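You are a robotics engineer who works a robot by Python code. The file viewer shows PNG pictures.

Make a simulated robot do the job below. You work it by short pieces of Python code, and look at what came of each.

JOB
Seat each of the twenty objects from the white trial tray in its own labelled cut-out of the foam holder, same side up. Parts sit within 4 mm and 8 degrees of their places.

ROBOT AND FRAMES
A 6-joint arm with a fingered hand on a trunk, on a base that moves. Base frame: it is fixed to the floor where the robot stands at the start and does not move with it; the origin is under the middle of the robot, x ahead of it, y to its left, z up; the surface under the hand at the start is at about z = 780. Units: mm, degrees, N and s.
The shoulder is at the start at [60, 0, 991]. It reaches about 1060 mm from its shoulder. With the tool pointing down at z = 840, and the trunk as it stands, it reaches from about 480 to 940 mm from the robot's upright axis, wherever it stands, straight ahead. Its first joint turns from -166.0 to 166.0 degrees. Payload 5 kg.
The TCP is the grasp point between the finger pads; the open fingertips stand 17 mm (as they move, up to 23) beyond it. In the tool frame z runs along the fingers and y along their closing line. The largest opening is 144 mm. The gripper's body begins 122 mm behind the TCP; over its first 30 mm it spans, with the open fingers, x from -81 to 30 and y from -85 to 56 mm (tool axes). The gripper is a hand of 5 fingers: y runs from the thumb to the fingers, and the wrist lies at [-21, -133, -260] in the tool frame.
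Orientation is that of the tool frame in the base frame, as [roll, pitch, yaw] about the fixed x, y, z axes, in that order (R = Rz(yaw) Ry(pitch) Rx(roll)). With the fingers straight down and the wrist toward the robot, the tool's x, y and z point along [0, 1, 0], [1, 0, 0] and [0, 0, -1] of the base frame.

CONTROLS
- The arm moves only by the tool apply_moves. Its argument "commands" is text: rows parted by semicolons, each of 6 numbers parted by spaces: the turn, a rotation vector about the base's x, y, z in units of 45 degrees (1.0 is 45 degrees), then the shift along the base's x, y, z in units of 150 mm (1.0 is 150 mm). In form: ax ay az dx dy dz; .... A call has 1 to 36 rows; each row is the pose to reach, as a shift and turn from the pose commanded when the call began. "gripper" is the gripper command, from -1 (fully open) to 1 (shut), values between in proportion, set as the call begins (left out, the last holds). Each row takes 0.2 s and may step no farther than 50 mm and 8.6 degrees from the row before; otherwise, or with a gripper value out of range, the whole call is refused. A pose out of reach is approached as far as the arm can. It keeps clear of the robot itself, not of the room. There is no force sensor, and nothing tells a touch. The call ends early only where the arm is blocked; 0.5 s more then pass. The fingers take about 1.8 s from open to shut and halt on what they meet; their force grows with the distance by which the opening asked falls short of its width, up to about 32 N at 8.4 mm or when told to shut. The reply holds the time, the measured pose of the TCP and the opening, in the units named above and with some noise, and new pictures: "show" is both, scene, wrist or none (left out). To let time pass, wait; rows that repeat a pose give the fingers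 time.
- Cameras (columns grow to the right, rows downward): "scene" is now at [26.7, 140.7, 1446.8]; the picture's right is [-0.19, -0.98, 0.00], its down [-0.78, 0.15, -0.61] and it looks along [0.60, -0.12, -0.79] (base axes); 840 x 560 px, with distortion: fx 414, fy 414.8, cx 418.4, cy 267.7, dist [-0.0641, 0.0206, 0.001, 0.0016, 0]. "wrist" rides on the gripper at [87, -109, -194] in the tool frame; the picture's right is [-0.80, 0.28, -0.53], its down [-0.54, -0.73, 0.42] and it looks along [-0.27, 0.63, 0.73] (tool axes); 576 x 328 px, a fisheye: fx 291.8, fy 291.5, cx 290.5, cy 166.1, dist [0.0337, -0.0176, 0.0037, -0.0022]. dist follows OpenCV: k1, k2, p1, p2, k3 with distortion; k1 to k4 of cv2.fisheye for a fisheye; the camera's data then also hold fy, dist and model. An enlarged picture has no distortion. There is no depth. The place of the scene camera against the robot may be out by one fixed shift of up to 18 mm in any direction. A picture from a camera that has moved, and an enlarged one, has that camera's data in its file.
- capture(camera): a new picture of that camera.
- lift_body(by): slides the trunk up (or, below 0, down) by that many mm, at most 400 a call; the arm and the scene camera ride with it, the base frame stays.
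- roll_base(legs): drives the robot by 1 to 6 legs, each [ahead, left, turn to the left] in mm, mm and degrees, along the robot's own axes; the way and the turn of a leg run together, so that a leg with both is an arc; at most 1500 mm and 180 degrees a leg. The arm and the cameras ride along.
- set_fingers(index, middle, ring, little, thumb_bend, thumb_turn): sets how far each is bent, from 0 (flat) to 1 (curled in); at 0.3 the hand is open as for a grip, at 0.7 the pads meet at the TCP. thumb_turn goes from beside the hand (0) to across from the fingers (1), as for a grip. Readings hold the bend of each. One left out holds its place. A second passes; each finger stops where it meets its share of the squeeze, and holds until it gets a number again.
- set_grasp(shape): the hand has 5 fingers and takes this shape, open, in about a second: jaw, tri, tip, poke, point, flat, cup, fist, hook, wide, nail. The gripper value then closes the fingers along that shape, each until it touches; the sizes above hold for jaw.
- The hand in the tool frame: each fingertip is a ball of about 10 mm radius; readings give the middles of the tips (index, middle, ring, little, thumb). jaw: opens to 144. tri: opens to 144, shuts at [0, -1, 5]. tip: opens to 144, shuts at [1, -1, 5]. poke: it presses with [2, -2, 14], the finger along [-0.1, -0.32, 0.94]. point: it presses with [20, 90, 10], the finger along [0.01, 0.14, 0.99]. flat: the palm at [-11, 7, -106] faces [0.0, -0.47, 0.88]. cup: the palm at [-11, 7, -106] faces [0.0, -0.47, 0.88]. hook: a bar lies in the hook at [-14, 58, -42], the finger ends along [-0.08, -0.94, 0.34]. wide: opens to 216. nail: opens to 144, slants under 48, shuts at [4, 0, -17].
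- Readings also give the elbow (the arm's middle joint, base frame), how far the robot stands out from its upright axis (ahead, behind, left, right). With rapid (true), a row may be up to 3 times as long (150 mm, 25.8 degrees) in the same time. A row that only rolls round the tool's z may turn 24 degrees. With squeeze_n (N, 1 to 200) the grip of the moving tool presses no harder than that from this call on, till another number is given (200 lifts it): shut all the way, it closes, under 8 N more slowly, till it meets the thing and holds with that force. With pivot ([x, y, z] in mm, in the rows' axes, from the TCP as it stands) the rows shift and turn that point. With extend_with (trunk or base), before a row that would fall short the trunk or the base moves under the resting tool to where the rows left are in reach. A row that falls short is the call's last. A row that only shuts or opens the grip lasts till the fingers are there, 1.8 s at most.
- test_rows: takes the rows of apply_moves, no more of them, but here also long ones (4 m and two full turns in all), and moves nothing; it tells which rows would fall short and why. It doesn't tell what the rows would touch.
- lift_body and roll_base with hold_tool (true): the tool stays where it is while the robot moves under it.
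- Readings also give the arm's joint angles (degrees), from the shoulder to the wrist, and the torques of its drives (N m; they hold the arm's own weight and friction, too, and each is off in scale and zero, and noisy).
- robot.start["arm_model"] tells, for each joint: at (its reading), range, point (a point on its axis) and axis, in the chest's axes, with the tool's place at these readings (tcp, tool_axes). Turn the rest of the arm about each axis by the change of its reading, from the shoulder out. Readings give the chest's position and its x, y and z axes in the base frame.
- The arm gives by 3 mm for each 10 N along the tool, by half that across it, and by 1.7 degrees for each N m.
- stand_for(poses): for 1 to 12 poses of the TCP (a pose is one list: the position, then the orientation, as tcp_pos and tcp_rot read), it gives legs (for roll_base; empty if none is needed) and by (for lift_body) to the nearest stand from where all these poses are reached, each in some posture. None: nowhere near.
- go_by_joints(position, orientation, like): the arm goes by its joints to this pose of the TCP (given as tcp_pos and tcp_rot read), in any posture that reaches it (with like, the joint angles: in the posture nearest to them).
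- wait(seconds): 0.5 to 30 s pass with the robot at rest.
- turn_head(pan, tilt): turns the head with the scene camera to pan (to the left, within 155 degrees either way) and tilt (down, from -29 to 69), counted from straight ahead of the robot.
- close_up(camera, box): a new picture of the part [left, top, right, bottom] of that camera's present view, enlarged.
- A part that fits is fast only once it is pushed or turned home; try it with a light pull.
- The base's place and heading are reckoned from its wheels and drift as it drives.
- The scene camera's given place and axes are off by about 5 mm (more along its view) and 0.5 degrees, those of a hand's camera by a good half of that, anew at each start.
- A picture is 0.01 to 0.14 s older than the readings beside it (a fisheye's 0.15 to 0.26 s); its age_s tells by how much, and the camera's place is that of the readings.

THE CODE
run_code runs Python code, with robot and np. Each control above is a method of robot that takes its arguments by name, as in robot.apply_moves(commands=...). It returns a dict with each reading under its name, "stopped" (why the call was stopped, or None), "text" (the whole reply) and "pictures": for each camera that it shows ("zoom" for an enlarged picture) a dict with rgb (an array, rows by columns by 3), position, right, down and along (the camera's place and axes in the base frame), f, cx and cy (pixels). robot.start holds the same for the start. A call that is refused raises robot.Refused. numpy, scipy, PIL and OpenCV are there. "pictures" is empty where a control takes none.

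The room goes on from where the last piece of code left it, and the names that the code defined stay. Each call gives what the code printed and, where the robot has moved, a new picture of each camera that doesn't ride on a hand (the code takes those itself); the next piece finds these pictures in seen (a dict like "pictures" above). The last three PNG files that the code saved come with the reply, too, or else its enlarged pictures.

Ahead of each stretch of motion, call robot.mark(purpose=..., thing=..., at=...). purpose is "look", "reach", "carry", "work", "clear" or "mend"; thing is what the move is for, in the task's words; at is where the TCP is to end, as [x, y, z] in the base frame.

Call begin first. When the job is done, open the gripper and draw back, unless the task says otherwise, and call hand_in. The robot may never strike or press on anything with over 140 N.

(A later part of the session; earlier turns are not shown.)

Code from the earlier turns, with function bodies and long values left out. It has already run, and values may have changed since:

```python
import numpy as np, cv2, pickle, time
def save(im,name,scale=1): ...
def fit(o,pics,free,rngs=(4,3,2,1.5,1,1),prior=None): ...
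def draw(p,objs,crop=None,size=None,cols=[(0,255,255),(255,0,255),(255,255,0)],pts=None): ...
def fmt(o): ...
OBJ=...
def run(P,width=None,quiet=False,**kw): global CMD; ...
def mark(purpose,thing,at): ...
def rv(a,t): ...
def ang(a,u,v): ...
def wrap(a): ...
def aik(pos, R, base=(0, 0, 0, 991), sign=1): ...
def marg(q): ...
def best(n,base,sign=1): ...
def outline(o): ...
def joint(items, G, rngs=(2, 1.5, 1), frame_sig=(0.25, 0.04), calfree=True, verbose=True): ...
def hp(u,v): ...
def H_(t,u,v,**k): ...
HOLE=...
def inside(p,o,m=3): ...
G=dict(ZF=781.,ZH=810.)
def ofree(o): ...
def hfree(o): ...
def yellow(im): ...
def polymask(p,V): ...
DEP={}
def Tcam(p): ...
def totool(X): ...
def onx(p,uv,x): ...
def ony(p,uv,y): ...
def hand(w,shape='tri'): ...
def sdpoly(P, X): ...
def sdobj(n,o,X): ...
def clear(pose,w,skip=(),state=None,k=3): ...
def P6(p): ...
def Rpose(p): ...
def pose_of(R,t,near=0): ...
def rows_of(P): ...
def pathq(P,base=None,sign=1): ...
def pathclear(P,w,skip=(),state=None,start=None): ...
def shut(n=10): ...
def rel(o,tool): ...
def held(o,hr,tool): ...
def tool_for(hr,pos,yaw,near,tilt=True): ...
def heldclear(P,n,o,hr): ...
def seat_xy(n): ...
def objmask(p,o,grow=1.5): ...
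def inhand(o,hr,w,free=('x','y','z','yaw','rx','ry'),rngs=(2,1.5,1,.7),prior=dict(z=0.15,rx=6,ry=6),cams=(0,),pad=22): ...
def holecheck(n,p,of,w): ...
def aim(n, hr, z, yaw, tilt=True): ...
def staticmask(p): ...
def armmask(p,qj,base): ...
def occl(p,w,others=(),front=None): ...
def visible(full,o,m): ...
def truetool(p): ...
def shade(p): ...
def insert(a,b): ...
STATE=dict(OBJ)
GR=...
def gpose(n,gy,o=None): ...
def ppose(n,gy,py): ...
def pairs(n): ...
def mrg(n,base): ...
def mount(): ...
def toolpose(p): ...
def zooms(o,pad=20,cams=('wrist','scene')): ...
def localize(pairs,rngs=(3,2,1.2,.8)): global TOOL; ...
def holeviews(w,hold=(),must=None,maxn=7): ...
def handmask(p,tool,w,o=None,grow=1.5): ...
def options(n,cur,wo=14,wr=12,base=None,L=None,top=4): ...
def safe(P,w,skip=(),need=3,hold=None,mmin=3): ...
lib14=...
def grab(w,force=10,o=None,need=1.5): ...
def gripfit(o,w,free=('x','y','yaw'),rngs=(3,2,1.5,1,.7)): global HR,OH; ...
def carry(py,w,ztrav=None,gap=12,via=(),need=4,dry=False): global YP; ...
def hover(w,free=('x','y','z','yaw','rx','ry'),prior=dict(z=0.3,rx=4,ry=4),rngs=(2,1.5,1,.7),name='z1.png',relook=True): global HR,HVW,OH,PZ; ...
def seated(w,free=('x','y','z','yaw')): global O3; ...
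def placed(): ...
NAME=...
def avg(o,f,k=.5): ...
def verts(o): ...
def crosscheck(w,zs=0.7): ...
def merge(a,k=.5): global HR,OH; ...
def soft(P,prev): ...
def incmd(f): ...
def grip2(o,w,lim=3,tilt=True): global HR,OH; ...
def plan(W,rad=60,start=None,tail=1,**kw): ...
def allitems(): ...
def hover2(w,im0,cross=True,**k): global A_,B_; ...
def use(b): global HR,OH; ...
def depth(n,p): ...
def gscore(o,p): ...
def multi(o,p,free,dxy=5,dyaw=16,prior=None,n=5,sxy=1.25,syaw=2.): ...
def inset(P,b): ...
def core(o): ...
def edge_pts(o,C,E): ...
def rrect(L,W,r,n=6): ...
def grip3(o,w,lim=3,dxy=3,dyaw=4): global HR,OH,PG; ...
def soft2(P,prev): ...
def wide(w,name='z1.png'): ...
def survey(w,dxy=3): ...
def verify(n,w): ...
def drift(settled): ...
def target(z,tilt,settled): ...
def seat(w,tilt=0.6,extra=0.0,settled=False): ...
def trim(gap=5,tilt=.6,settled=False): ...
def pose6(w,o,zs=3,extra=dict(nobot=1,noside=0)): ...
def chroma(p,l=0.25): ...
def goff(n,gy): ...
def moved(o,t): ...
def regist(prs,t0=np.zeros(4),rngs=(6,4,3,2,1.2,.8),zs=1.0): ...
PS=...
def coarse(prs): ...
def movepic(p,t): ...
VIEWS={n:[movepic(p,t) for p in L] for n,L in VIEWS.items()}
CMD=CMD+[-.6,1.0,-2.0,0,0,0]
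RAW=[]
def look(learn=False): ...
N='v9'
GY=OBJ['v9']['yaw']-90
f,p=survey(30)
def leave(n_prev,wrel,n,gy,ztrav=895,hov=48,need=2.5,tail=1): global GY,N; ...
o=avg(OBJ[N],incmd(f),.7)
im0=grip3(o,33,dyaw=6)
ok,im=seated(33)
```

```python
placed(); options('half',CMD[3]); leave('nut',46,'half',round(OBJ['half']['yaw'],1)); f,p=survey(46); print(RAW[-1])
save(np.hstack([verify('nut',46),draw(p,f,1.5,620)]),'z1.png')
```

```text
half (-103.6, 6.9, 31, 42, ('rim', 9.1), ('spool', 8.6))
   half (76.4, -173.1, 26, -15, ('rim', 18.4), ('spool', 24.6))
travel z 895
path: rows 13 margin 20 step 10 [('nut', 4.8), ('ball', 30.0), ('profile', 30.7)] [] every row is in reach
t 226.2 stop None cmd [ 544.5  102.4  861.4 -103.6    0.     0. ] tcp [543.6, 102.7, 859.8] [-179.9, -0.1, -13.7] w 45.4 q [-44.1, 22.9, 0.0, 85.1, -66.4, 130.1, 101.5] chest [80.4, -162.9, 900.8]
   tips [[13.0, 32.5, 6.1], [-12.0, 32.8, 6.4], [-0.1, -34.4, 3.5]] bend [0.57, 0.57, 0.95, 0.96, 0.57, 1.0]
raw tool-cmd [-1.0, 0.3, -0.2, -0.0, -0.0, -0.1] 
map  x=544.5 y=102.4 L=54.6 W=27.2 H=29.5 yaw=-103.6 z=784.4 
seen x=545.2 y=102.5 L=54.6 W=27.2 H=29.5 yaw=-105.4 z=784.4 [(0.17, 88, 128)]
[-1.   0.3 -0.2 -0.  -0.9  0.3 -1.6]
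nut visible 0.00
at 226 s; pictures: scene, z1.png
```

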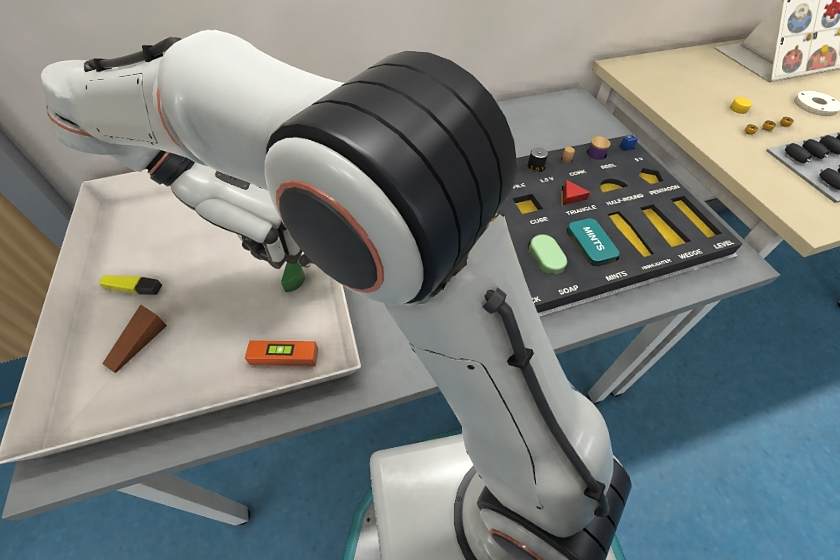

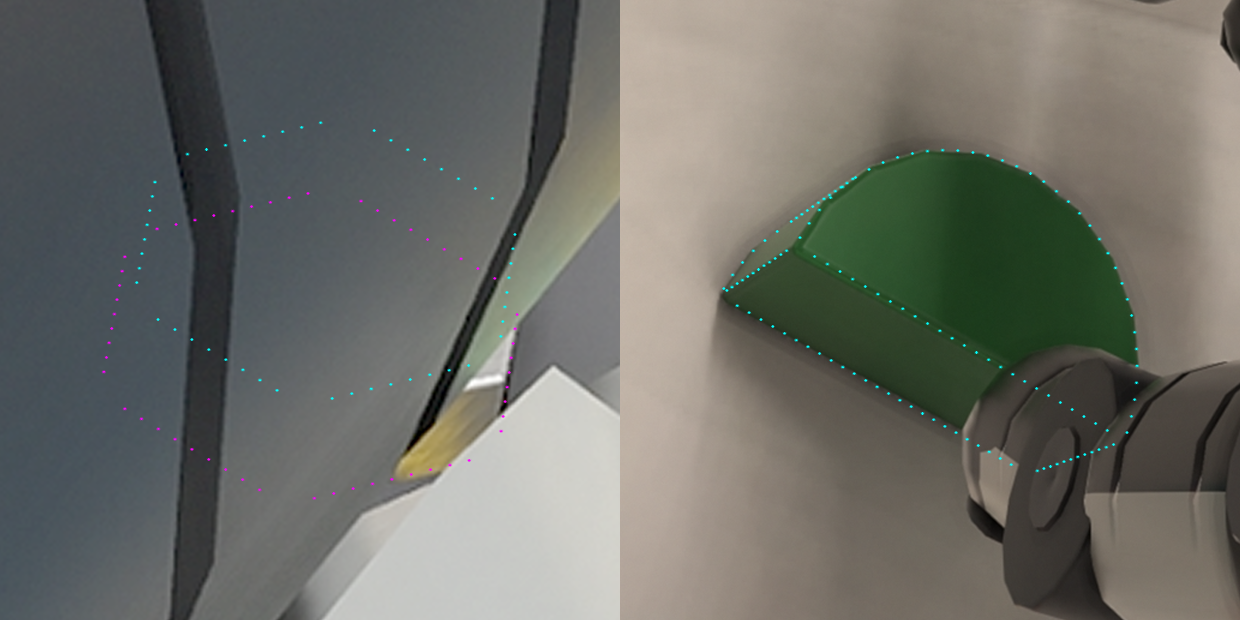

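```python
ob=dict(OBJ['half'],sil=1,b=.8,L=55.4,W=27.6,H=29.8)
ob=fit(ob,VIEWS['half'][:2]+[movepic(PS[-1][1],np.zeros(4))],['x','y','L','W','H','yaw'],rngs=(1.5,1,.7),prior=dict(H=1,L=1,W=1)); print(fmt(ob))
f=fit(dict(ob,x=f['x'],y=f['y']),[p],['x','y','yaw'],rngs=(1.5,1,.7)); print(fmt(f))
OBJ['half'].update({k:ob[k] for k in('sil','b','L','W','H')})
_goff1=goff
def goff(n,gy): return np.array([-1.0,0]) if n=='half' else _goff1(n,gy)
GY=(OBJ['half']['yaw']+f['yaw'])/2; GR['half']=(24,25.5)
o=avg(OBJ[N],incmd(f),.7); grab(42,9,o)
im0=grip3(o,24,dyaw=6)
carry(7,24,ztrav=862,need=8)
hover2(24,im0,prior=dict(z=.2,rx=2,ry=2)); print(RAW[-2:])
```

```text
x=544.4 y=102.4 L=55.2 W=27.5 H=29.4 yaw=-103.6 z=784.4 sil=1.0 b=0.8 [(0.12, 80, 80), (0.21, 68, 80), (0.2, 75, 80)]
x=545.2 y=102.4 L=55.2 W=27.5 H=29.4 yaw=-103.8 z=784.4 sil=1.0 b=0.8 [(0.09, 57, 80)]
path: rows 4 margin 34 step 4 [('rim', 9.7), ('level', 81.1), ('eraser', 177.5)] [] every row is in reach
own clearance [('half', 7.6), ('rim', 9.7), ('wall', 252.9)]
t 228.7 stop None cmd [ 545.5  103.3  813.9 -103.7    0.     0. ] tcp [545.9, 103.4, 812.1] [-180.0, -0.1, -13.7] w 21.1 q [-44.0, 25.1, 0.0, 88.8, -60.5, 121.1, 108.9] chest [80.4, -162.9, 900.8]
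   tips [[12.2, 21.2, 5.5], [-12.8, 19.1, 6.2], [-0.2, -22.1, 4.3]] bend [0.64, 0.64, 0.98, 0.99, 0.64, 1.0]
raw tool-cmd [-1.1, -0.9, 0.0, -0.1, -0.0, -0.1] 
in grip x=546.7 y=102.0 L=55.2 W=27.5 H=29.4 yaw=-99.3 z=784.4 sil=1.0 b=0.8 [(0.14, 45, 80)] tool frame [ 1.8  0.5 29.5] yaw in tool 4.5
path: rows 24 margin 22 step 27 [('rim', 15.5), ('spool', 26.3), ('ball', 44.0)] [('ball', 30.0), ('triangle', 30.9), ('rim', 32.0)] every row is in reach
t 234.5 stop None cmd [ 636.  -513.5  855.     2.4    0.     0. ] tcp [636.7, -513.7, 853.8] [-179.8, 0.1, 92.1] w 20.0 q [45.7, 14.7, 0.0, 97.4, 22.3, 55.6, -83.3] chest [80.6, -164.2, 901.3]
   tips [[11.8, 20.4, 5.2], [-12.0, 19.8, 5.5], [-0.2, -22.1, 4.3]] bend [0.64, 0.65, 1.0, 1.0, 0.64, 1.0]
raw tool-cmd [-0.2, -0.1, -1.9, -0.4, -0.1, 0.2] 
['half', 'cube']
located tool-cmd [0.13, -0.36, -0.56, -0.25, -0.11, 0.1] [(0.03, 24), (0.04, 76)]
pred x=636.6 y=-512.1 L=55.2 W=27.5 H=29.4 yaw=6.6 z=824.9 sil=1.0 b=0.8 rx=-0.2 ry=0.1 
fit  x=636.2 y=-513.2 L=55.2 W=27.5 H=29.4 yaw=2.7 z=824.9 sil=1.0 b=0.8 rx=-0.2 ry=0.2 [(0.07, 49, 80)]
off seat [-0.3 -1.5] yaw -4.1 gap 11.4
scene sees 0.79
scene frame [0.05, -0.04, 0.12, 0.02, -0.01, -0.01] 4 scene alone: off seat [0.4, -1.16] [(0.16, 57, 80)] | both [-0.41, -1.2] dz 0.5 [(0.18, 48, 80), (0.37, 36, 80)]
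[array([-1.1, -0.9,  0. , -0.1,  0.4,  0.1, -1.8]), array([-0.2, -0.1, -1.9, -0.4,  0.7, -0.2, -1.2])]
at 235 s; pictures: scene, z1.png
```

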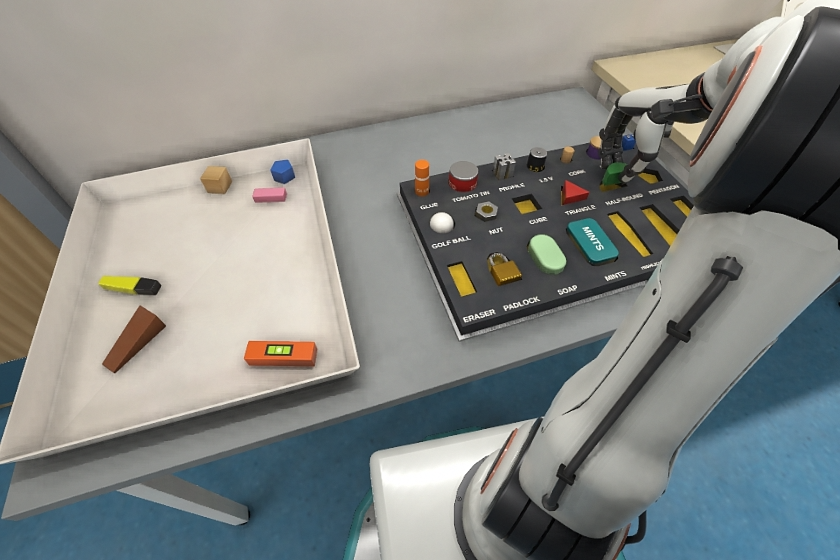

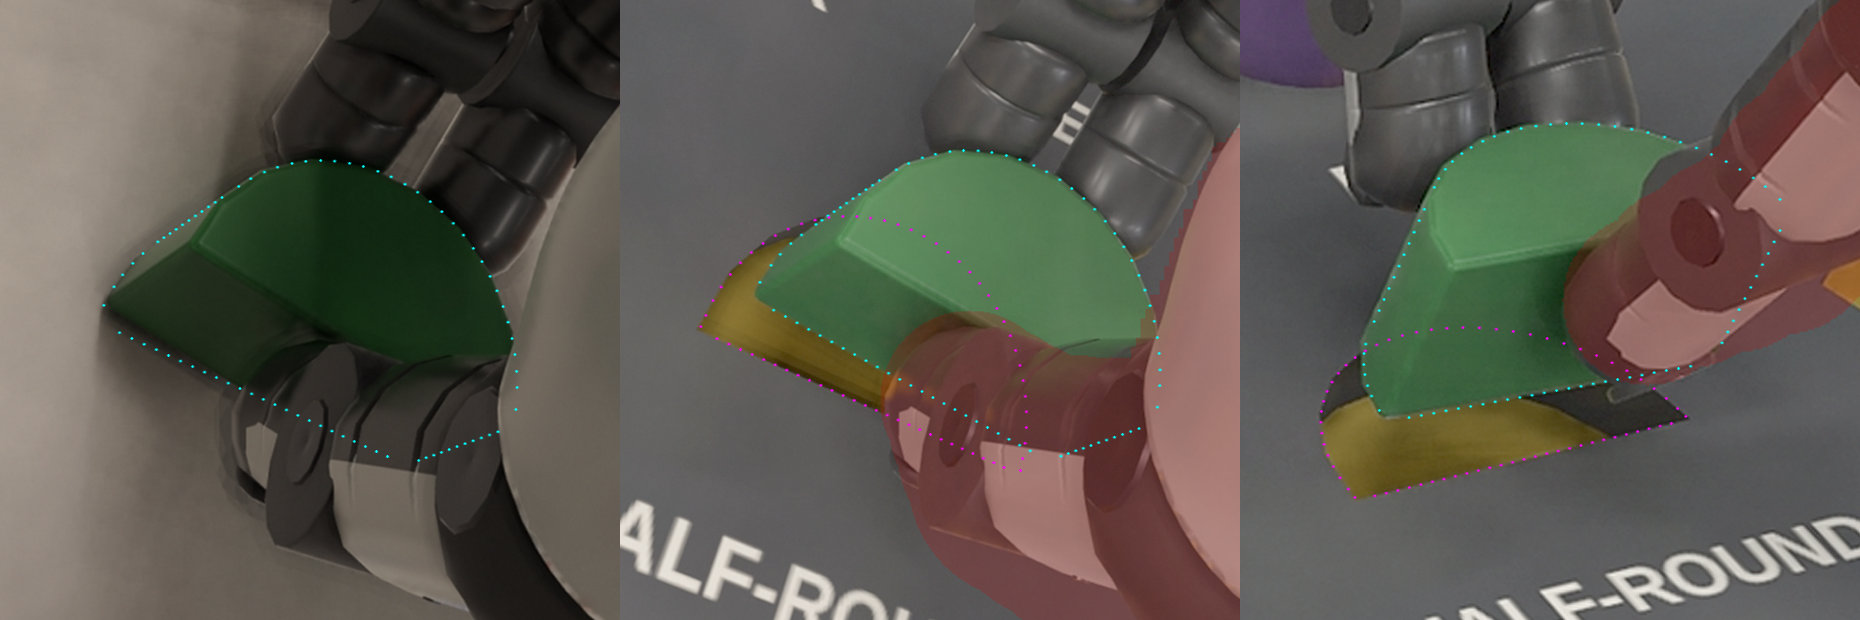

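```python
merge(A_)
seat(24); ok,im=seated(24); wide(24); print(ok,RAW[-1])
if ok: placed()
S2=dict(STATE)
def seatstate(n,yaw): return dict(OBJ[n],x=float(seat_xy(n)[0]),y=float(seat_xy(n)[1]),z=G['ZH']-DEP[n],yaw=yaw)
S2['wedge']=seatstate('wedge',186.8);S2['level']=seatstate('level',6.8);S2['hl']=seatstate('hl',6.8);S2['pentagon']=seatstate('pentagon',6.8)
print('level',clear(ppose('level',-11.8,-83.2),42,['level'],S2),clear(gpose('level',-11.8),44,['level']))
print('wedge',clear(ppose('wedge',50.6,-83.2),49,['wedge'],S2),clear(gpose('wedge',50.6),52,['wedge']))
print('hl',clear(ppose('hl',-107.5,6.8),115,['hl'],S2),clear(ppose('hl',162.5,-83.2),38,['hl'],S2))
for n,L in dict(level=[(-11.8,-83.2)],wedge=[(50.6,-83.2)],hl=[(-107.5,6.8),(162.5,-83.2),(-17.5,96.8),(72.5,-173.2)],pentagon=[(a,b) for a in(-71.2,72.8) for b in(-29.2,-101.2,42.8)]+[(108.8,b) for b in(-65.2,6.8)],cube=[(72.3,b) for b in(6.8,-83.2)]).items(): options(n,CMD[3],L=L,top=5)
```

```text
shift [-0.   0.2 -7.7  4.   0.1 -0.1] to fall 0.4 [('spool', 10.2), ('cork', 35.6), ('v9', 58.0)]
t 236.2 stop None cmd [ 636.  -513.4  831.4    6.4    0.1   -0.1] tcp [636.8, -514.2, 832.4] [-179.8, 0.0, 96.0] w 20.6 q [46.2, 17.1, 0.0, 97.5, 24.5, 56.3, -89.7] chest [80.6, -164.2, 901.3]
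   tips [[11.2, 21.1, 5.7], [-13.7, 19.7, 6.0], [-0.2, -22.1, 4.3]] bend [0.64, 0.65, 1.0, 1.0, 0.64, 1.0]
raw tool-cmd [0.0, 0.0, -0.4, -0.5, 0.0, 0.4] 
located tool-cmd [1.03, 1.01, 0.03, -0.34, 0.02, 0.27] [(0.03, 76)]
pred x=637.3 y=-511.4 L=55.2 W=27.5 H=29.4 yaw=6.7 z=801.9 sil=1.0 b=0.8 rx=-0.0 ry=0.3 nobot=1.0 noside=1.0 
fit  x=637.3 y=-511.6 L=55.2 W=27.5 H=29.4 yaw=4.6 z=801.9 sil=1.0 b=0.8 rx=-0.0 ry=0.3 nobot=1.0 noside=1.0 [(0.08, 22, 29)]
below foam top 11.5 of 12.25 off seat [0.8 0.1]
True [ 0.   0.  -0.4 -0.5  0.8 -0.8  1. ]
level [('wedge', 12.5), ('hl', 79.0), ('pentagon', 82.0)] [('rim', 7.9), ('wall', 470.0)]
wedge [('level', 3.0), ('hl', 13.2), ('mints', 67.8)] [('hl', 28.7), ('rim', 69.2), ('wall', 348.5)]
hl [('triangle', 20.3), ('half', 21.1), ('mints', 39.1)] [('wedge', 1.5), ('mints', 9.8), ('level', 62.6)]
   level (-11.8, -83.2, 10, 31, ('rim', 7.9), ('half', 101.7))
   wedge (50.6, -83.2, 12, 27, ('hl', 28.9), ('mints', 67.8))
   hl (72.5, -173.2, 27, 30, ('rim', 36.6), ('mints', 29.0))
   hl (-17.5, 96.8, 47, 2, ('wedge', 45.1), ('mints', 2.2))
   hl (-107.5, 6.8, -99, 30, ('wedge', 21.7), ('mints', 28.9))
   hl (162.5, -83.2, -99, 22, ('wedge', 31.8), ('mints', 9.8))
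   pentagon (72.8, 42.8, 35, 26, ('rim', 2.1), ('spool', 25.6))
   pentagon (72.8, -29.2, 35, 22, ('rim', 2.1), ('v9', 24.9))
   pentagon (72.8, -101.2, 35, 58, ('rim', 2.1), ('half', 17.2))
   pentagon (108.8, 6.8, -99, 51, ('rim', 7.0), ('v9', 15.6))
   pentagon (108.8, -65.2, -99, 27, ('rim', 7.0), ('half', 12.2))
   cube (72.3, 6.8, 16, 25, ('rim', 0.5), ('profile', 5.9))
   cube (72.3, -83.2, 16, 32, ('rim', 0.5), ('triangle', 8.3))
at 236 s; pictures: scene, z1.png
```

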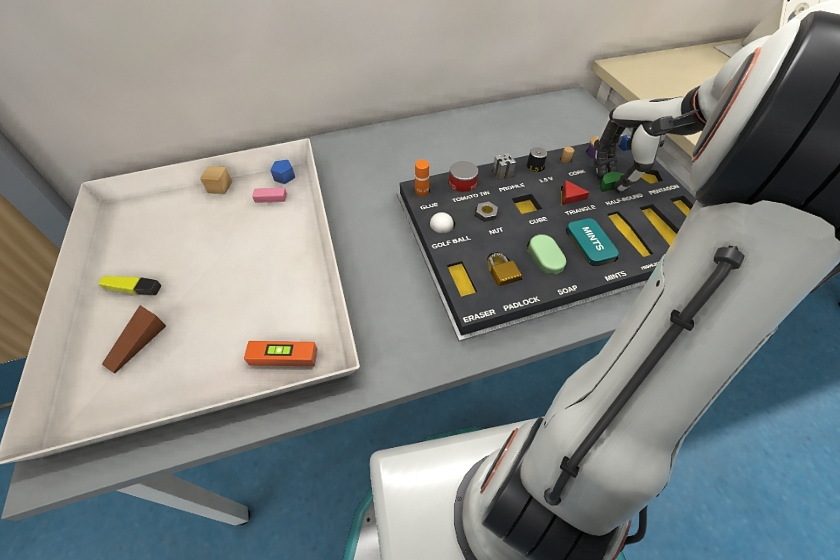

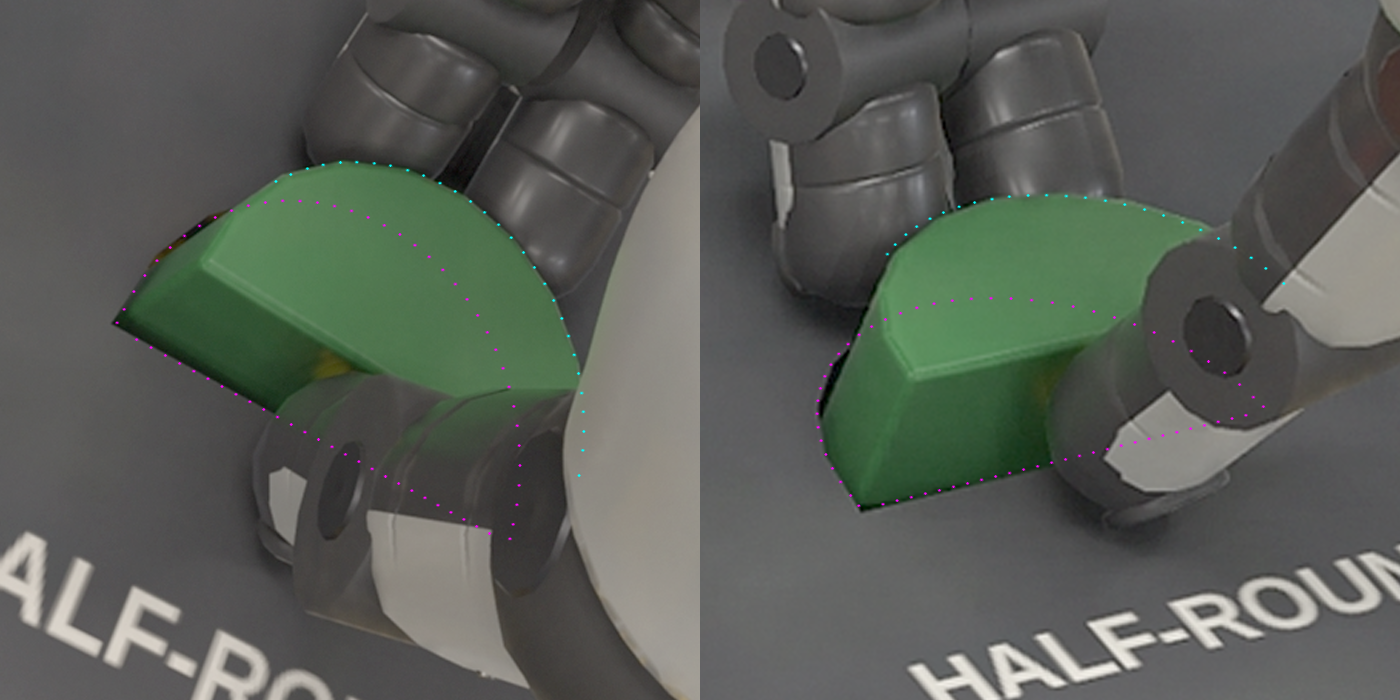

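```python
leave('half',38,'wedge',round(OBJ['wedge']['yaw']+90,1)); f,p=survey(38); print(RAW[-1])
save(np.hstack([verify('half',38),draw(p,f,1.3,620)]),'z1.png')
```

```text
travel z 895
path: rows 24 margin 17 step 8 [('half', 5.4), ('spool', 12.1), ('wedge', 25.5)] [] every row is in reach
t 243.4 stop None cmd [482.8 344.4 853.9  50.7   0.    0. ] tcp [482.2, 345.8, 851.9] [180.0, 0.1, 140.3] w 36.8 q [-55.1, 7.9, 0.0, 106.4, -14.5, 33.5, 0.4] chest [80.3, -164.2, 901.2]
   tips [[11.9, 29.2, 6.5], [-11.8, 28.8, 6.4], [1.1, -29.9, 4.3]] bend [0.59, 0.59, 0.95, 0.96, 0.6, 1.0]
raw tool-cmd [-2.2, 0.9, -1.8, -0.3, -0.0, -0.0] 
map  x=468.1 y=356.4 L=95.7 W=39.6 H=33.0 H0=4.6 yaw=-39.3 z=784.4 W0=28.1 sil=1.0 b=0.7 
seen x=468.5 y=354.8 L=95.7 W=39.6 H=33.0 H0=4.6 yaw=-39.3 z=784.4 W0=28.1 sil=1.0 b=0.7 [(0.04, 107, 134)]
[-2.2  0.9 -1.8 -0.3 -0.6  1.4 -2. ]
half visible 0.00
at 243 s; pictures: scene, z1.png
```

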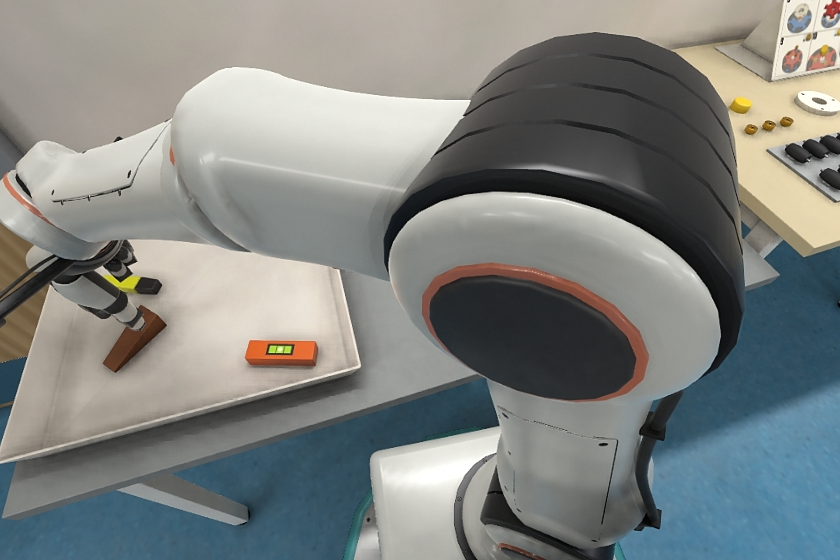

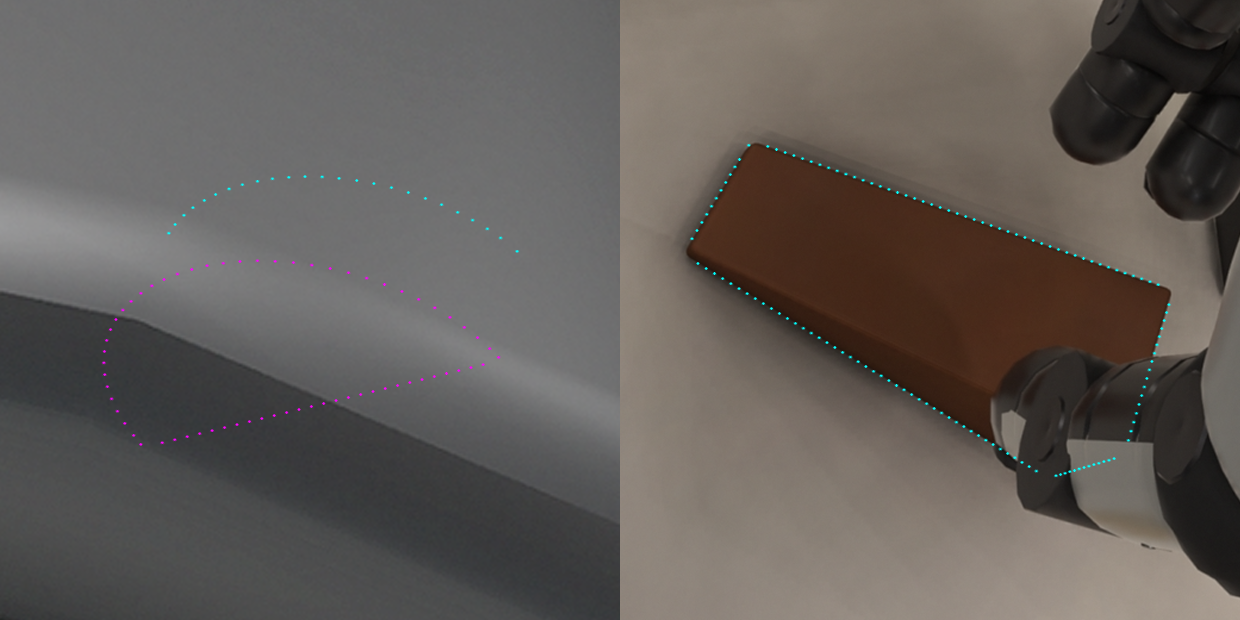

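```python
o=avg(OBJ[N],incmd(f),.6); grab(52,12,o)
im0=grip3(o,34,dyaw=6)
carry(-83,34,ztrav=856,need=8)
hover2(34,im0,prior=dict(z=.2,rx=2,ry=2),rngs=(3,2,1.5,1,.7)); print(RAW[-2:])
```

```text
path: rows 4 margin 12 step 4 [('hl', 27.8), ('rim', 70.4), ('wall', 347.9)] [] every row is in reach
own clearance [('wedge', 6.7), ('rim', 70.4), ('wall', 347.9)]
t 246.0 stop None cmd [483.5 343.1 805.9  50.7   0.    0. ] tcp [483.7, 342.8, 804.0] [180.0, 0.1, 140.3] w 32.1 q [-54.9, 10.7, 0.0, 109.9, -13.8, 26.1, 3.6] chest [80.3, -164.1, 901.2]
   tips [[12.4, 25.8, 6.1], [-12.3, 28.0, 5.6], [-0.5, -25.7, 3.8]] bend [0.61, 0.6, 0.99, 1.0, 0.61, 1.0]
raw tool-cmd [-0.0, 1.5, -0.8, -0.4, 0.0, -0.0] 
in grip x=468.3 y=356.5 L=95.7 W=39.6 H=33.0 H0=4.6 yaw=-39.6 z=784.4 W0=28.1 sil=1.0 b=0.7 [(0.04, 83, 134)] tool frame [19.9  0.1 21.2] yaw in tool -90.0
path: rows 30 margin 5 step 9 [('rim', 30.2), ('hl', 31.9), ('soap', 33.9)] [('rim', 26.6), ('soap', 29.0), ('mints', 31.9)] would fall short: row 10, 11, 12, 13, 14, 15, 16, 17, 18, 19, 20, 21, 22, 23, 24, 25, 26, 27, 28, 29, 30 (row 10: the arm would meet the robot's body; short by 13.0 mm and 2.0 degrees; another posture of the arm reaches the last pose; with extend_with the robot looks for a place from which the rows are in reach)
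Traceback (most recent call last):
  File "code91", line 4, in <module>
    carry(-83,34,ztrav=856,need=8)
    ~~~~~^^^^^^^^^^^^^^^^^^^^^^^^^
AssertionError: path check
at 246 s; pictures: scene, z1.png
```

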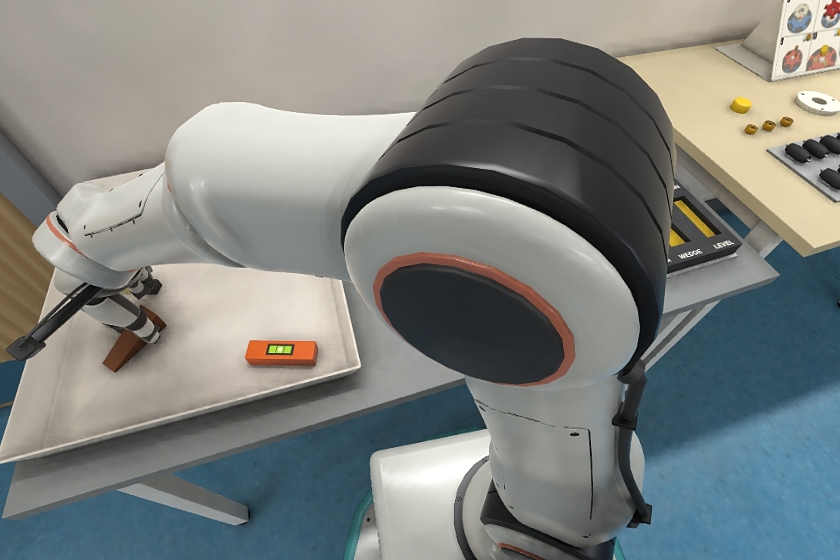

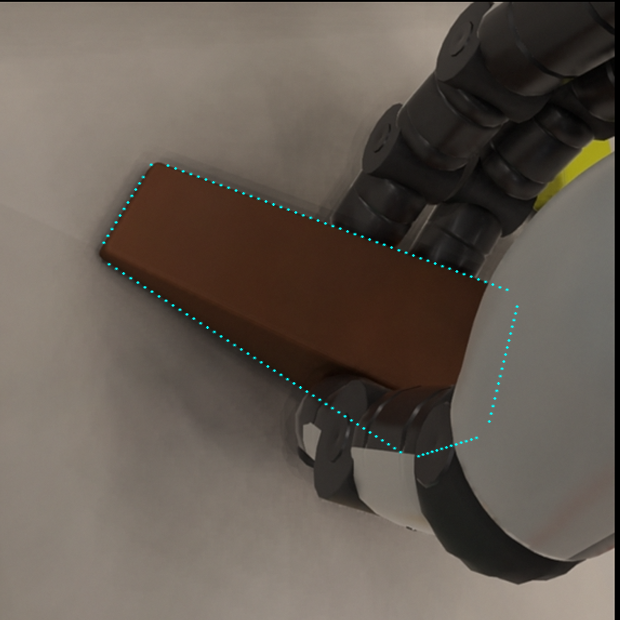

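```python
exec(lib14[lib14.index('def carry('):lib14.index('def hover')].replace("+[40])","+[40],tail=2)").replace("[90]*len(via)","[260]*len(via)"))
for via in [[(590,-80,-20)],[(610,-60,-25)],[(570,-60,-30)]]:
    try: carry(-83,34,ztrav=858,need=8,via=via,dry=True); break
    except AssertionError as e: print('no',via)
else: raise SystemExit
carry(-83,34,ztrav=858,need=8,via=via)
hover2(34,im0,prior=dict(z=.2,rx=2,ry=2),rngs=(3,2,1.5,1,.7)); print(RAW[-1:])
```

```text
path: rows 30 margin 12 step 8 [('ball', 31.2), ('hl', 31.9), ('rim', 32.2)] [('ball', 26.3), ('rim', 28.6), ('triangle', 29.2)] every row is in reach
path: rows 30 margin 12 step 8 [('ball', 31.2), ('hl', 31.9), ('rim', 32.2)] [('ball', 26.3), ('rim', 28.6), ('triangle', 29.2)] every row is in reach
t 252.8 stop None cmd [ 498.7 -557.4  846.7  -83.2    0.     0. ] tcp [498.5, -556.9, 847.2] [179.7, -0.1, 6.6] w 30.3 q [39.1, -1.5, 0.0, 118.2, -51.9, 48.5, 56.4] chest [81.0, -165.0, 902.3]
   tips [[12.4, 25.8, 6.1], [-13.0, 27.6, 5.1], [0.1, -26.8, 3.9]] bend [0.61, 0.61, 1.0, 1.0, 0.63, 1.0]
raw tool-cmd [0.5, 0.4, -0.1, -0.2, -0.3, -0.2] 
['wedge', 'hl', 'level', 'pentagon']
located tool-cmd [-0.11, -1.26, 0.16, -0.04, -0.27, -0.28] [(0.12, 45), (0.07, 114), (0.03, 70), (0.05, 65)]
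pred x=518.4 y=-556.6 L=95.7 W=39.6 H=33.0 H0=4.6 yaw=-173.3 z=825.7 W0=28.1 sil=1.0 b=0.7 rx=-0.2 ry=-0.3 
fit  x=517.3 y=-556.4 L=95.7 W=39.6 H=33.0 H0=4.6 yaw=-172.5 z=825.7 W0=28.1 sil=1.0 b=0.7 rx=-0.3 ry=-0.3 [(0.05, 84, 134)]
off seat [-1.1 -1.2] yaw 0.7 gap 12.2
scene sees 0.50
scene frame [0.14, -0.08, 0.03, -0.0, -0.01, -0.05] 2 scene alone: off seat [-1.68, -0.03] [(0.04, 34, 134)] | both [0.18, -2.07] dz -2.1 [(0.03, 80, 134), (0.06, 34, 134)]
[array([ 0.5,  0.4, -0.1, -0.2, -0.2,  0.5,  0.5])]
at 253 s; pictures: scene, z1.png
```

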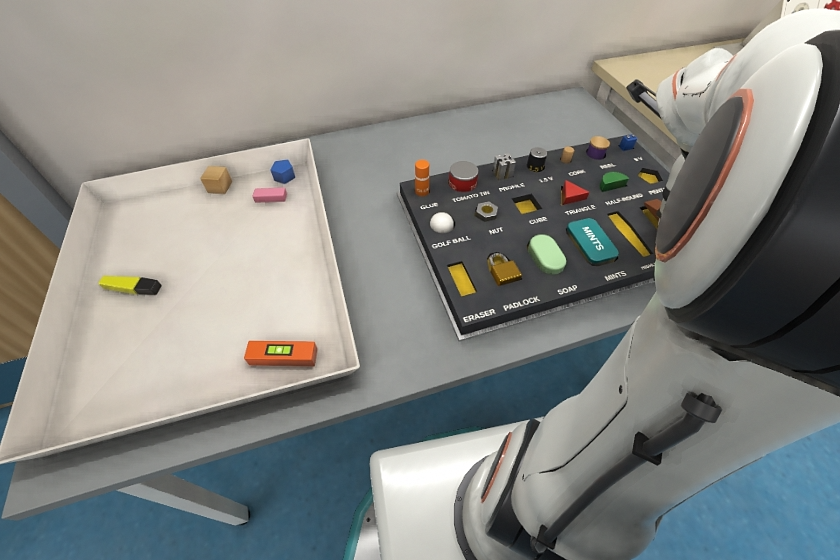

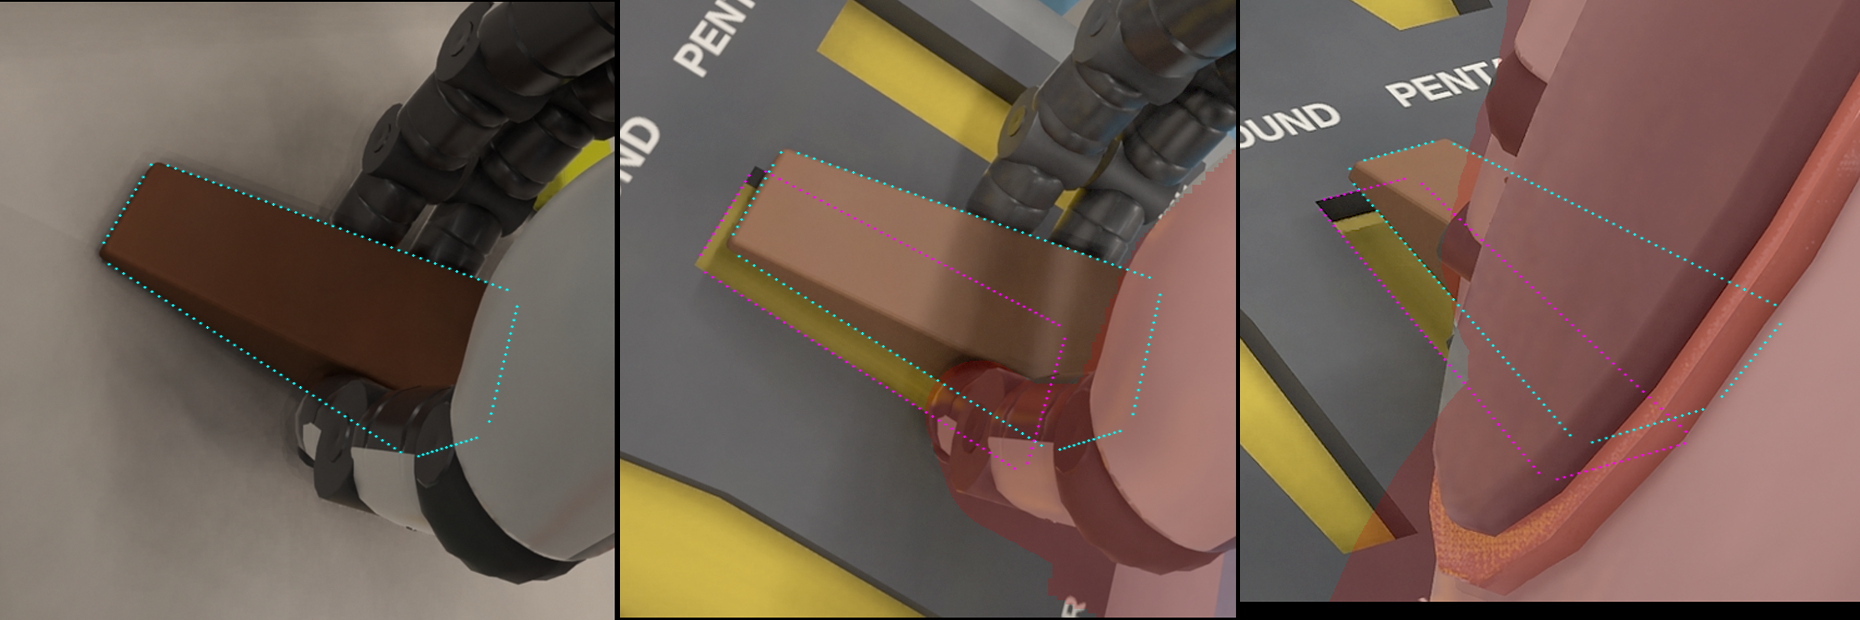

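```python
a_,b_,ps=crosscheck(34,1.5)
for nm,Z in(('plain',[PZ,ps]),('chroma',[chroma(PZ),chroma(ps)])):
    g=fit(b_,Z,['x','y','z','yaw','rx','ry'],rngs=(1.5,1,.7),prior=dict(z=2,rx=1,ry=2)); print(nm,fmt(g),np.array([g['x'],g['y']])-seat_xy(N))
    if nm=='plain': g1=g
save(np.hstack([draw(shade(PZ),[g1,HOLE[N]],1.1,900),draw(shade(ps),[g1,HOLE[N]],1.1,900)]),'z1.png')
```

```text
scene frame [0.15, -0.08, 0.03, -0.0, -0.01, -0.06] 2 scene alone: off seat [-1.68, -0.03] [(0.04, 34, 134)] | both [0.19, -2.07] dz -2.1 [(0.02, 81, 134), (0.06, 34, 134)]
plain x=518.6 y=-557.2 L=95.7 W=39.6 H=33.0 H0=4.6 yaw=-172.6 z=823.7 W0=28.1 sil=1.0 b=0.7 rx=-0.4 ry=-0.2 [(0.02, 83, 134), (0.04, 34, 134)] [ 0.2 -2. ]
chroma x=518.0 y=-557.4 L=95.7 W=39.6 H=33.0 H0=4.6 yaw=-172.2 z=824.6 W0=28.1 sil=1.0 b=0.7 rx=-1.8 ry=-0.3 [(0.1, 83, 134), (0.11, 30, 134)] [-0.4 -2.2]
at 253 s; pictures: z1.png
```

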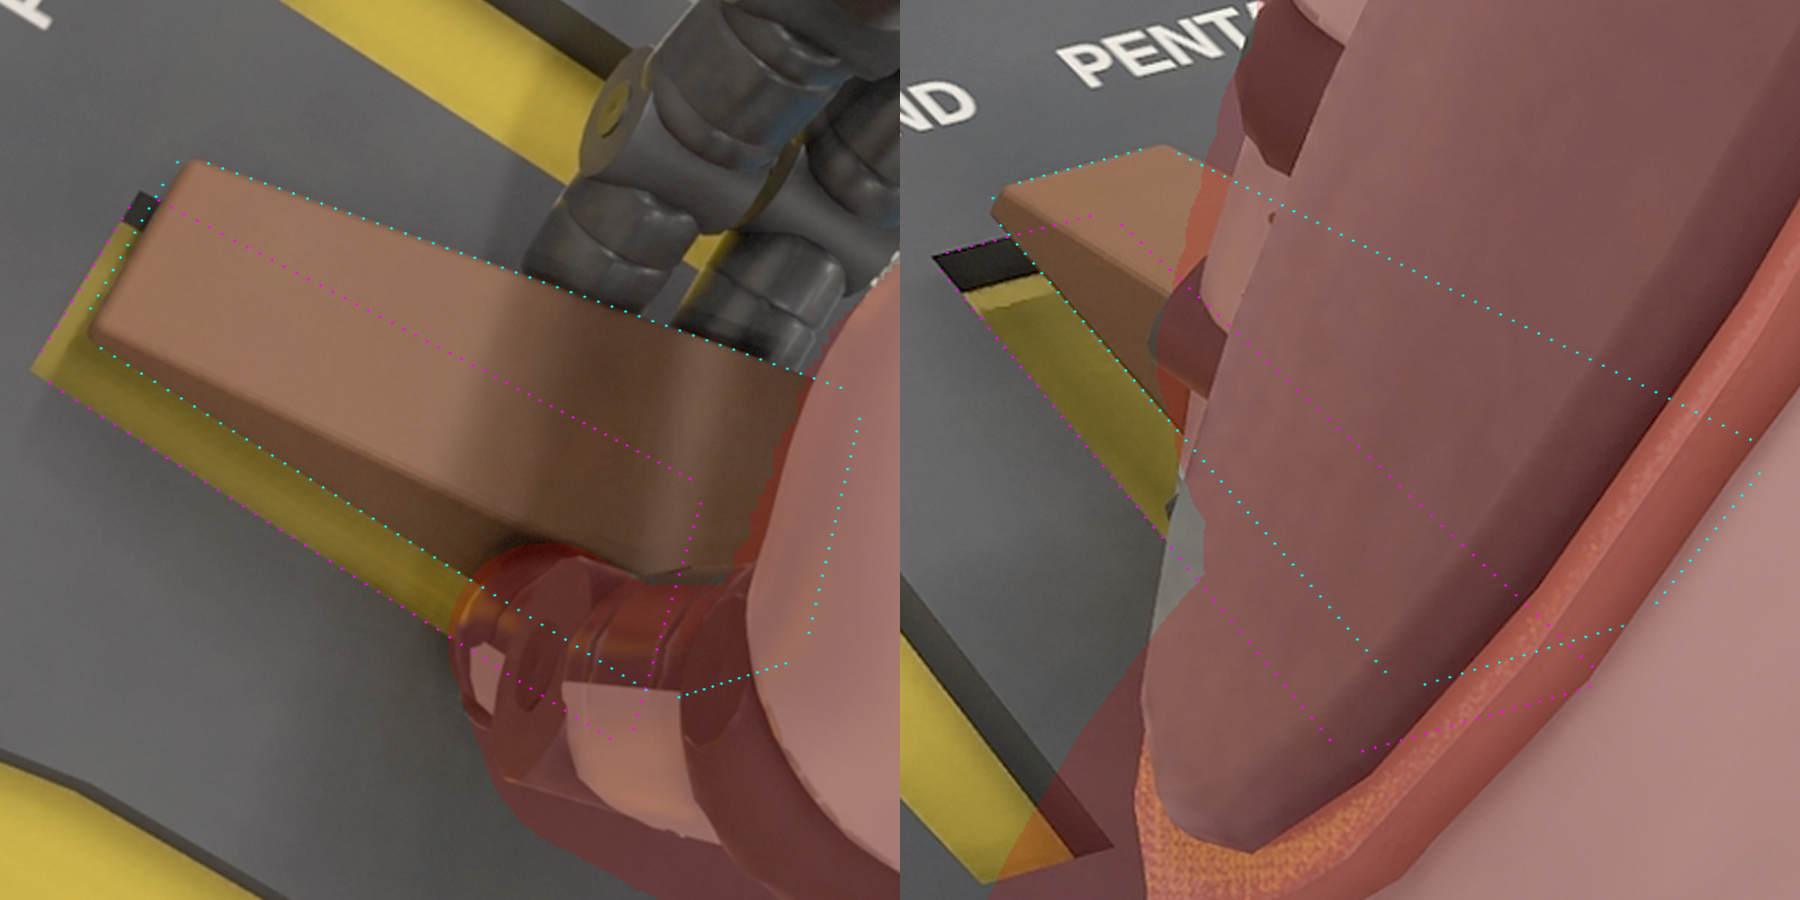

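```python
use(dict(g1,x=518.15,y=-557.1,z=824.2,yaw=-172.5))
seat(34); ok,im=seated(34); wide(34); print(ok,RAW[-1])
```

```text
shift [ 0.3  0.5 -6.6 -0.7  0.1 -0. ] to fall 5.8 [('mints', 69.2), ('half', 110.3), ('triangle', 119.5)]
t 253.9 stop None cmd [ 498.9 -556.9  830.9  -84.     0.1   -0. ] tcp [499.0, -557.4, 831.9] [-179.8, -0.3, 5.8] w 30.3 q [39.0, -0.3, 0.0, 119.0, -52.7, 47.4, 59.3] chest [81.0, -165.0, 902.4]
   tips [[12.4, 25.8, 6.1], [-13.0, 27.6, 5.1], [0.1, -26.8, 3.9]] bend [0.61, 0.61, 1.0, 1.0, 0.63, 1.0]
raw tool-cmd [-2.7, -0.5, 0.8, -0.3, 0.1, -0.2] 
located tool-cmd [-0.13, 0.19, 3.16, -0.15, 0.13, -0.22] [(0.04, 13), (0.07, 114), (0.03, 68), (0.03, 65)]
pred x=518.4 y=-555.2 L=95.7 W=39.6 H=33.0 H0=4.6 yaw=-173.3 z=811.4 W0=28.1 sil=1.0 b=0.7 rx=0.1 ry=-0.2 nobot=1.0 noside=1.0 
fit  x=518.4 y=-555.2 L=95.7 W=39.6 H=33.0 H0=4.6 yaw=-173.4 z=811.4 W0=28.1 sil=1.0 b=0.7 rx=0.1 ry=-0.2 nobot=1.0 noside=1.0 [(0.03, 44, 64)]
below foam top 2.1 of 11.0 off seat [-0. -0.]
True [-2.7 -0.5  0.8 -0.3  0.1 -0.5  1. ]
at 254 s; pictures: scene, z1.png
```

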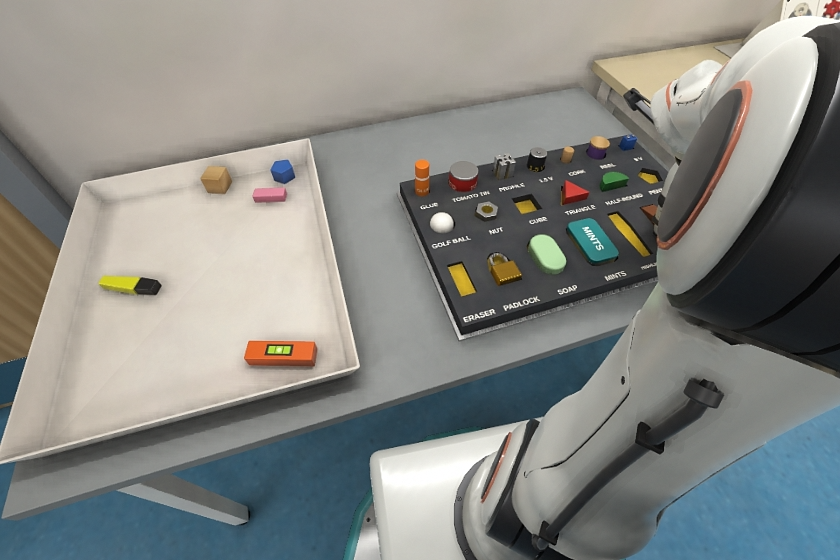

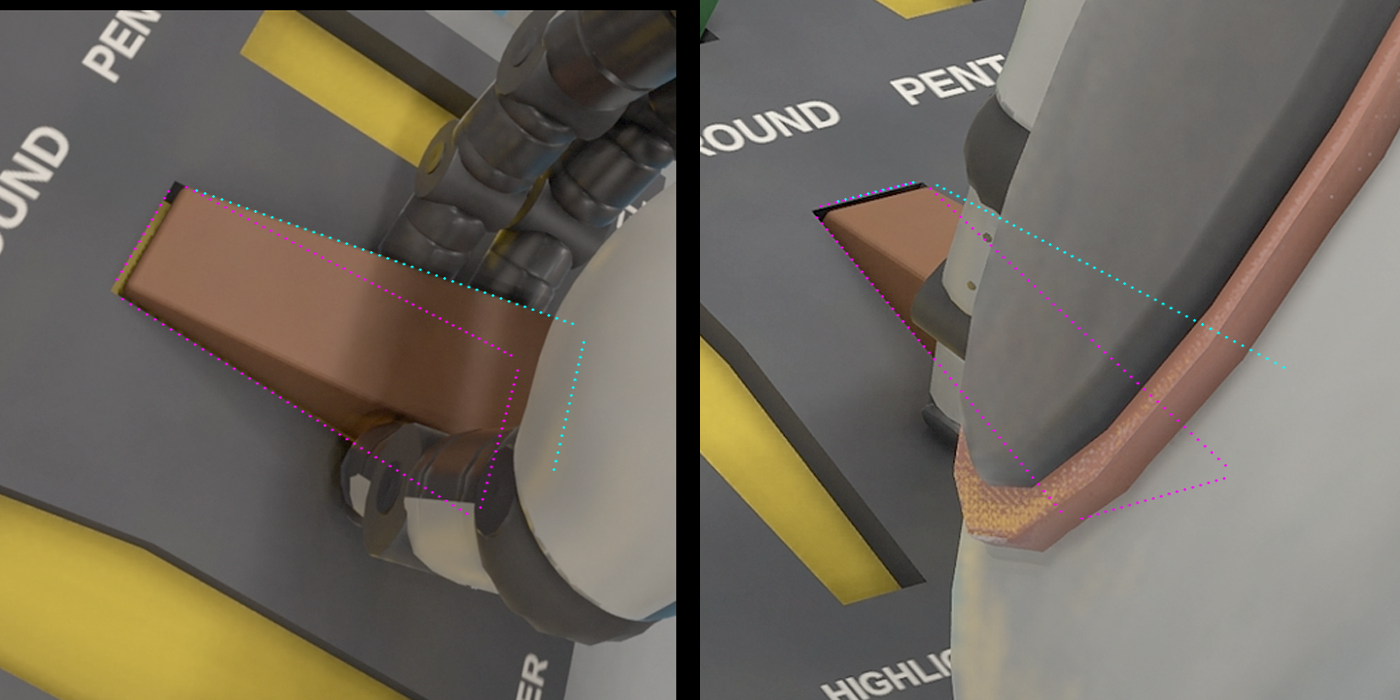

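```python
def leave(n_prev,wrel,n,gy,ztrav=895,hov=48,need=2.5,tail=1,via=(),dry=False):
    global N,GY
    g=gpose(n,gy); hv=g.copy(); hv[2]=max(g[2]+hov,G['ZF']+OBJ[n].get('H',43)+34)
    for zt in np.arange(max(ztrav,hv[2]),960,8):
        up=CMD.copy(); up[2]=zt; up[4:]=0; top=hv.copy(); top[2]=zt
        P=plan([up]+[P6([v[0],v[1],zt,v[2]]) for v in via]+([top] if zt>hv[2]+1 else [])+[hv],rad=[min(40,max(10,zt-CMD[2]-25))]+[260]*len(via)+[60],tail=tail)
        hi=P[P[:,2]>CMD[2]+35]; c=pathclear(hi[1:],wrel,start=hi[0],skip=[n_prev])
        if c[0][1]>=12: break
    print('travel z',zt); safe(P,wrel,need=need)
    if dry: return
    mark('clear',NAME[n_prev],CMD+[0,0,30,0,0,0]); run([CMD],width=wrel,quiet=True)
    mark('reach',NAME[n],g); run(P); N=n;GY=gy
placed(); gy=round(OBJ['level']['yaw']-90,1)
for via in [[(540,-150,-50)],[(570,-130,-50)],[(590,-100,-45)]]:
    try: leave('wedge',48,'level',gy,via=via,dry=True); break
    except AssertionError as e: print('no',via)
else: raise SystemExit
leave('wedge',48,'level',gy,via=via); f,p=survey(48); print(RAW[-1])
save(np.hstack([verify('wedge',48),draw(p,f,1.3,620)]),'z1.png')
```

```text
travel z 895
path: rows 21 margin 14 step 8 [('wedge', 3.9), ('rim', 29.1), ('level', 35.6)] [] every row is in reach
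travel z 895
path: rows 21 margin 14 step 8 [('wedge', 3.9), ('rim', 29.1), ('level', 35.6)] [] every row is in reach
t 260.5 stop None cmd [403.3 123.7 855.4 -11.8   0.    0. ] tcp [403.1, 124.1, 854.3] [180.0, 0.3, 78.0] w 48.0 q [-66.5, -17.0, 0.0, 131.8, -62.2, 75.3, 75.7] chest [79.4, -162.6, 900.2]
   tips [[12.4, 34.5, 5.4], [-12.7, 34.1, 5.7], [0.2, -35.3, 3.8]] bend [0.57, 0.56, 0.95, 0.96, 0.57, 1.0]
raw tool-cmd [-0.1, 1.2, -1.0, -0.4, -0.2, 0.0] 
map  x=403.3 y=123.7 L=99.0 W=29.8 H=23.4 yaw=78.2 z=784.4 sil=1.0 b=1.3 
seen x=404.4 y=123.5 L=99.0 W=29.8 H=23.4 yaw=78.2 z=784.4 sil=1.0 b=1.3 [(0.16, 93, 130)]
[-0.1  1.2 -1.  -0.4 -0.2  0.4 -1.1]
wedge visible 0.00
at 261 s; pictures: scene, z1.png
```

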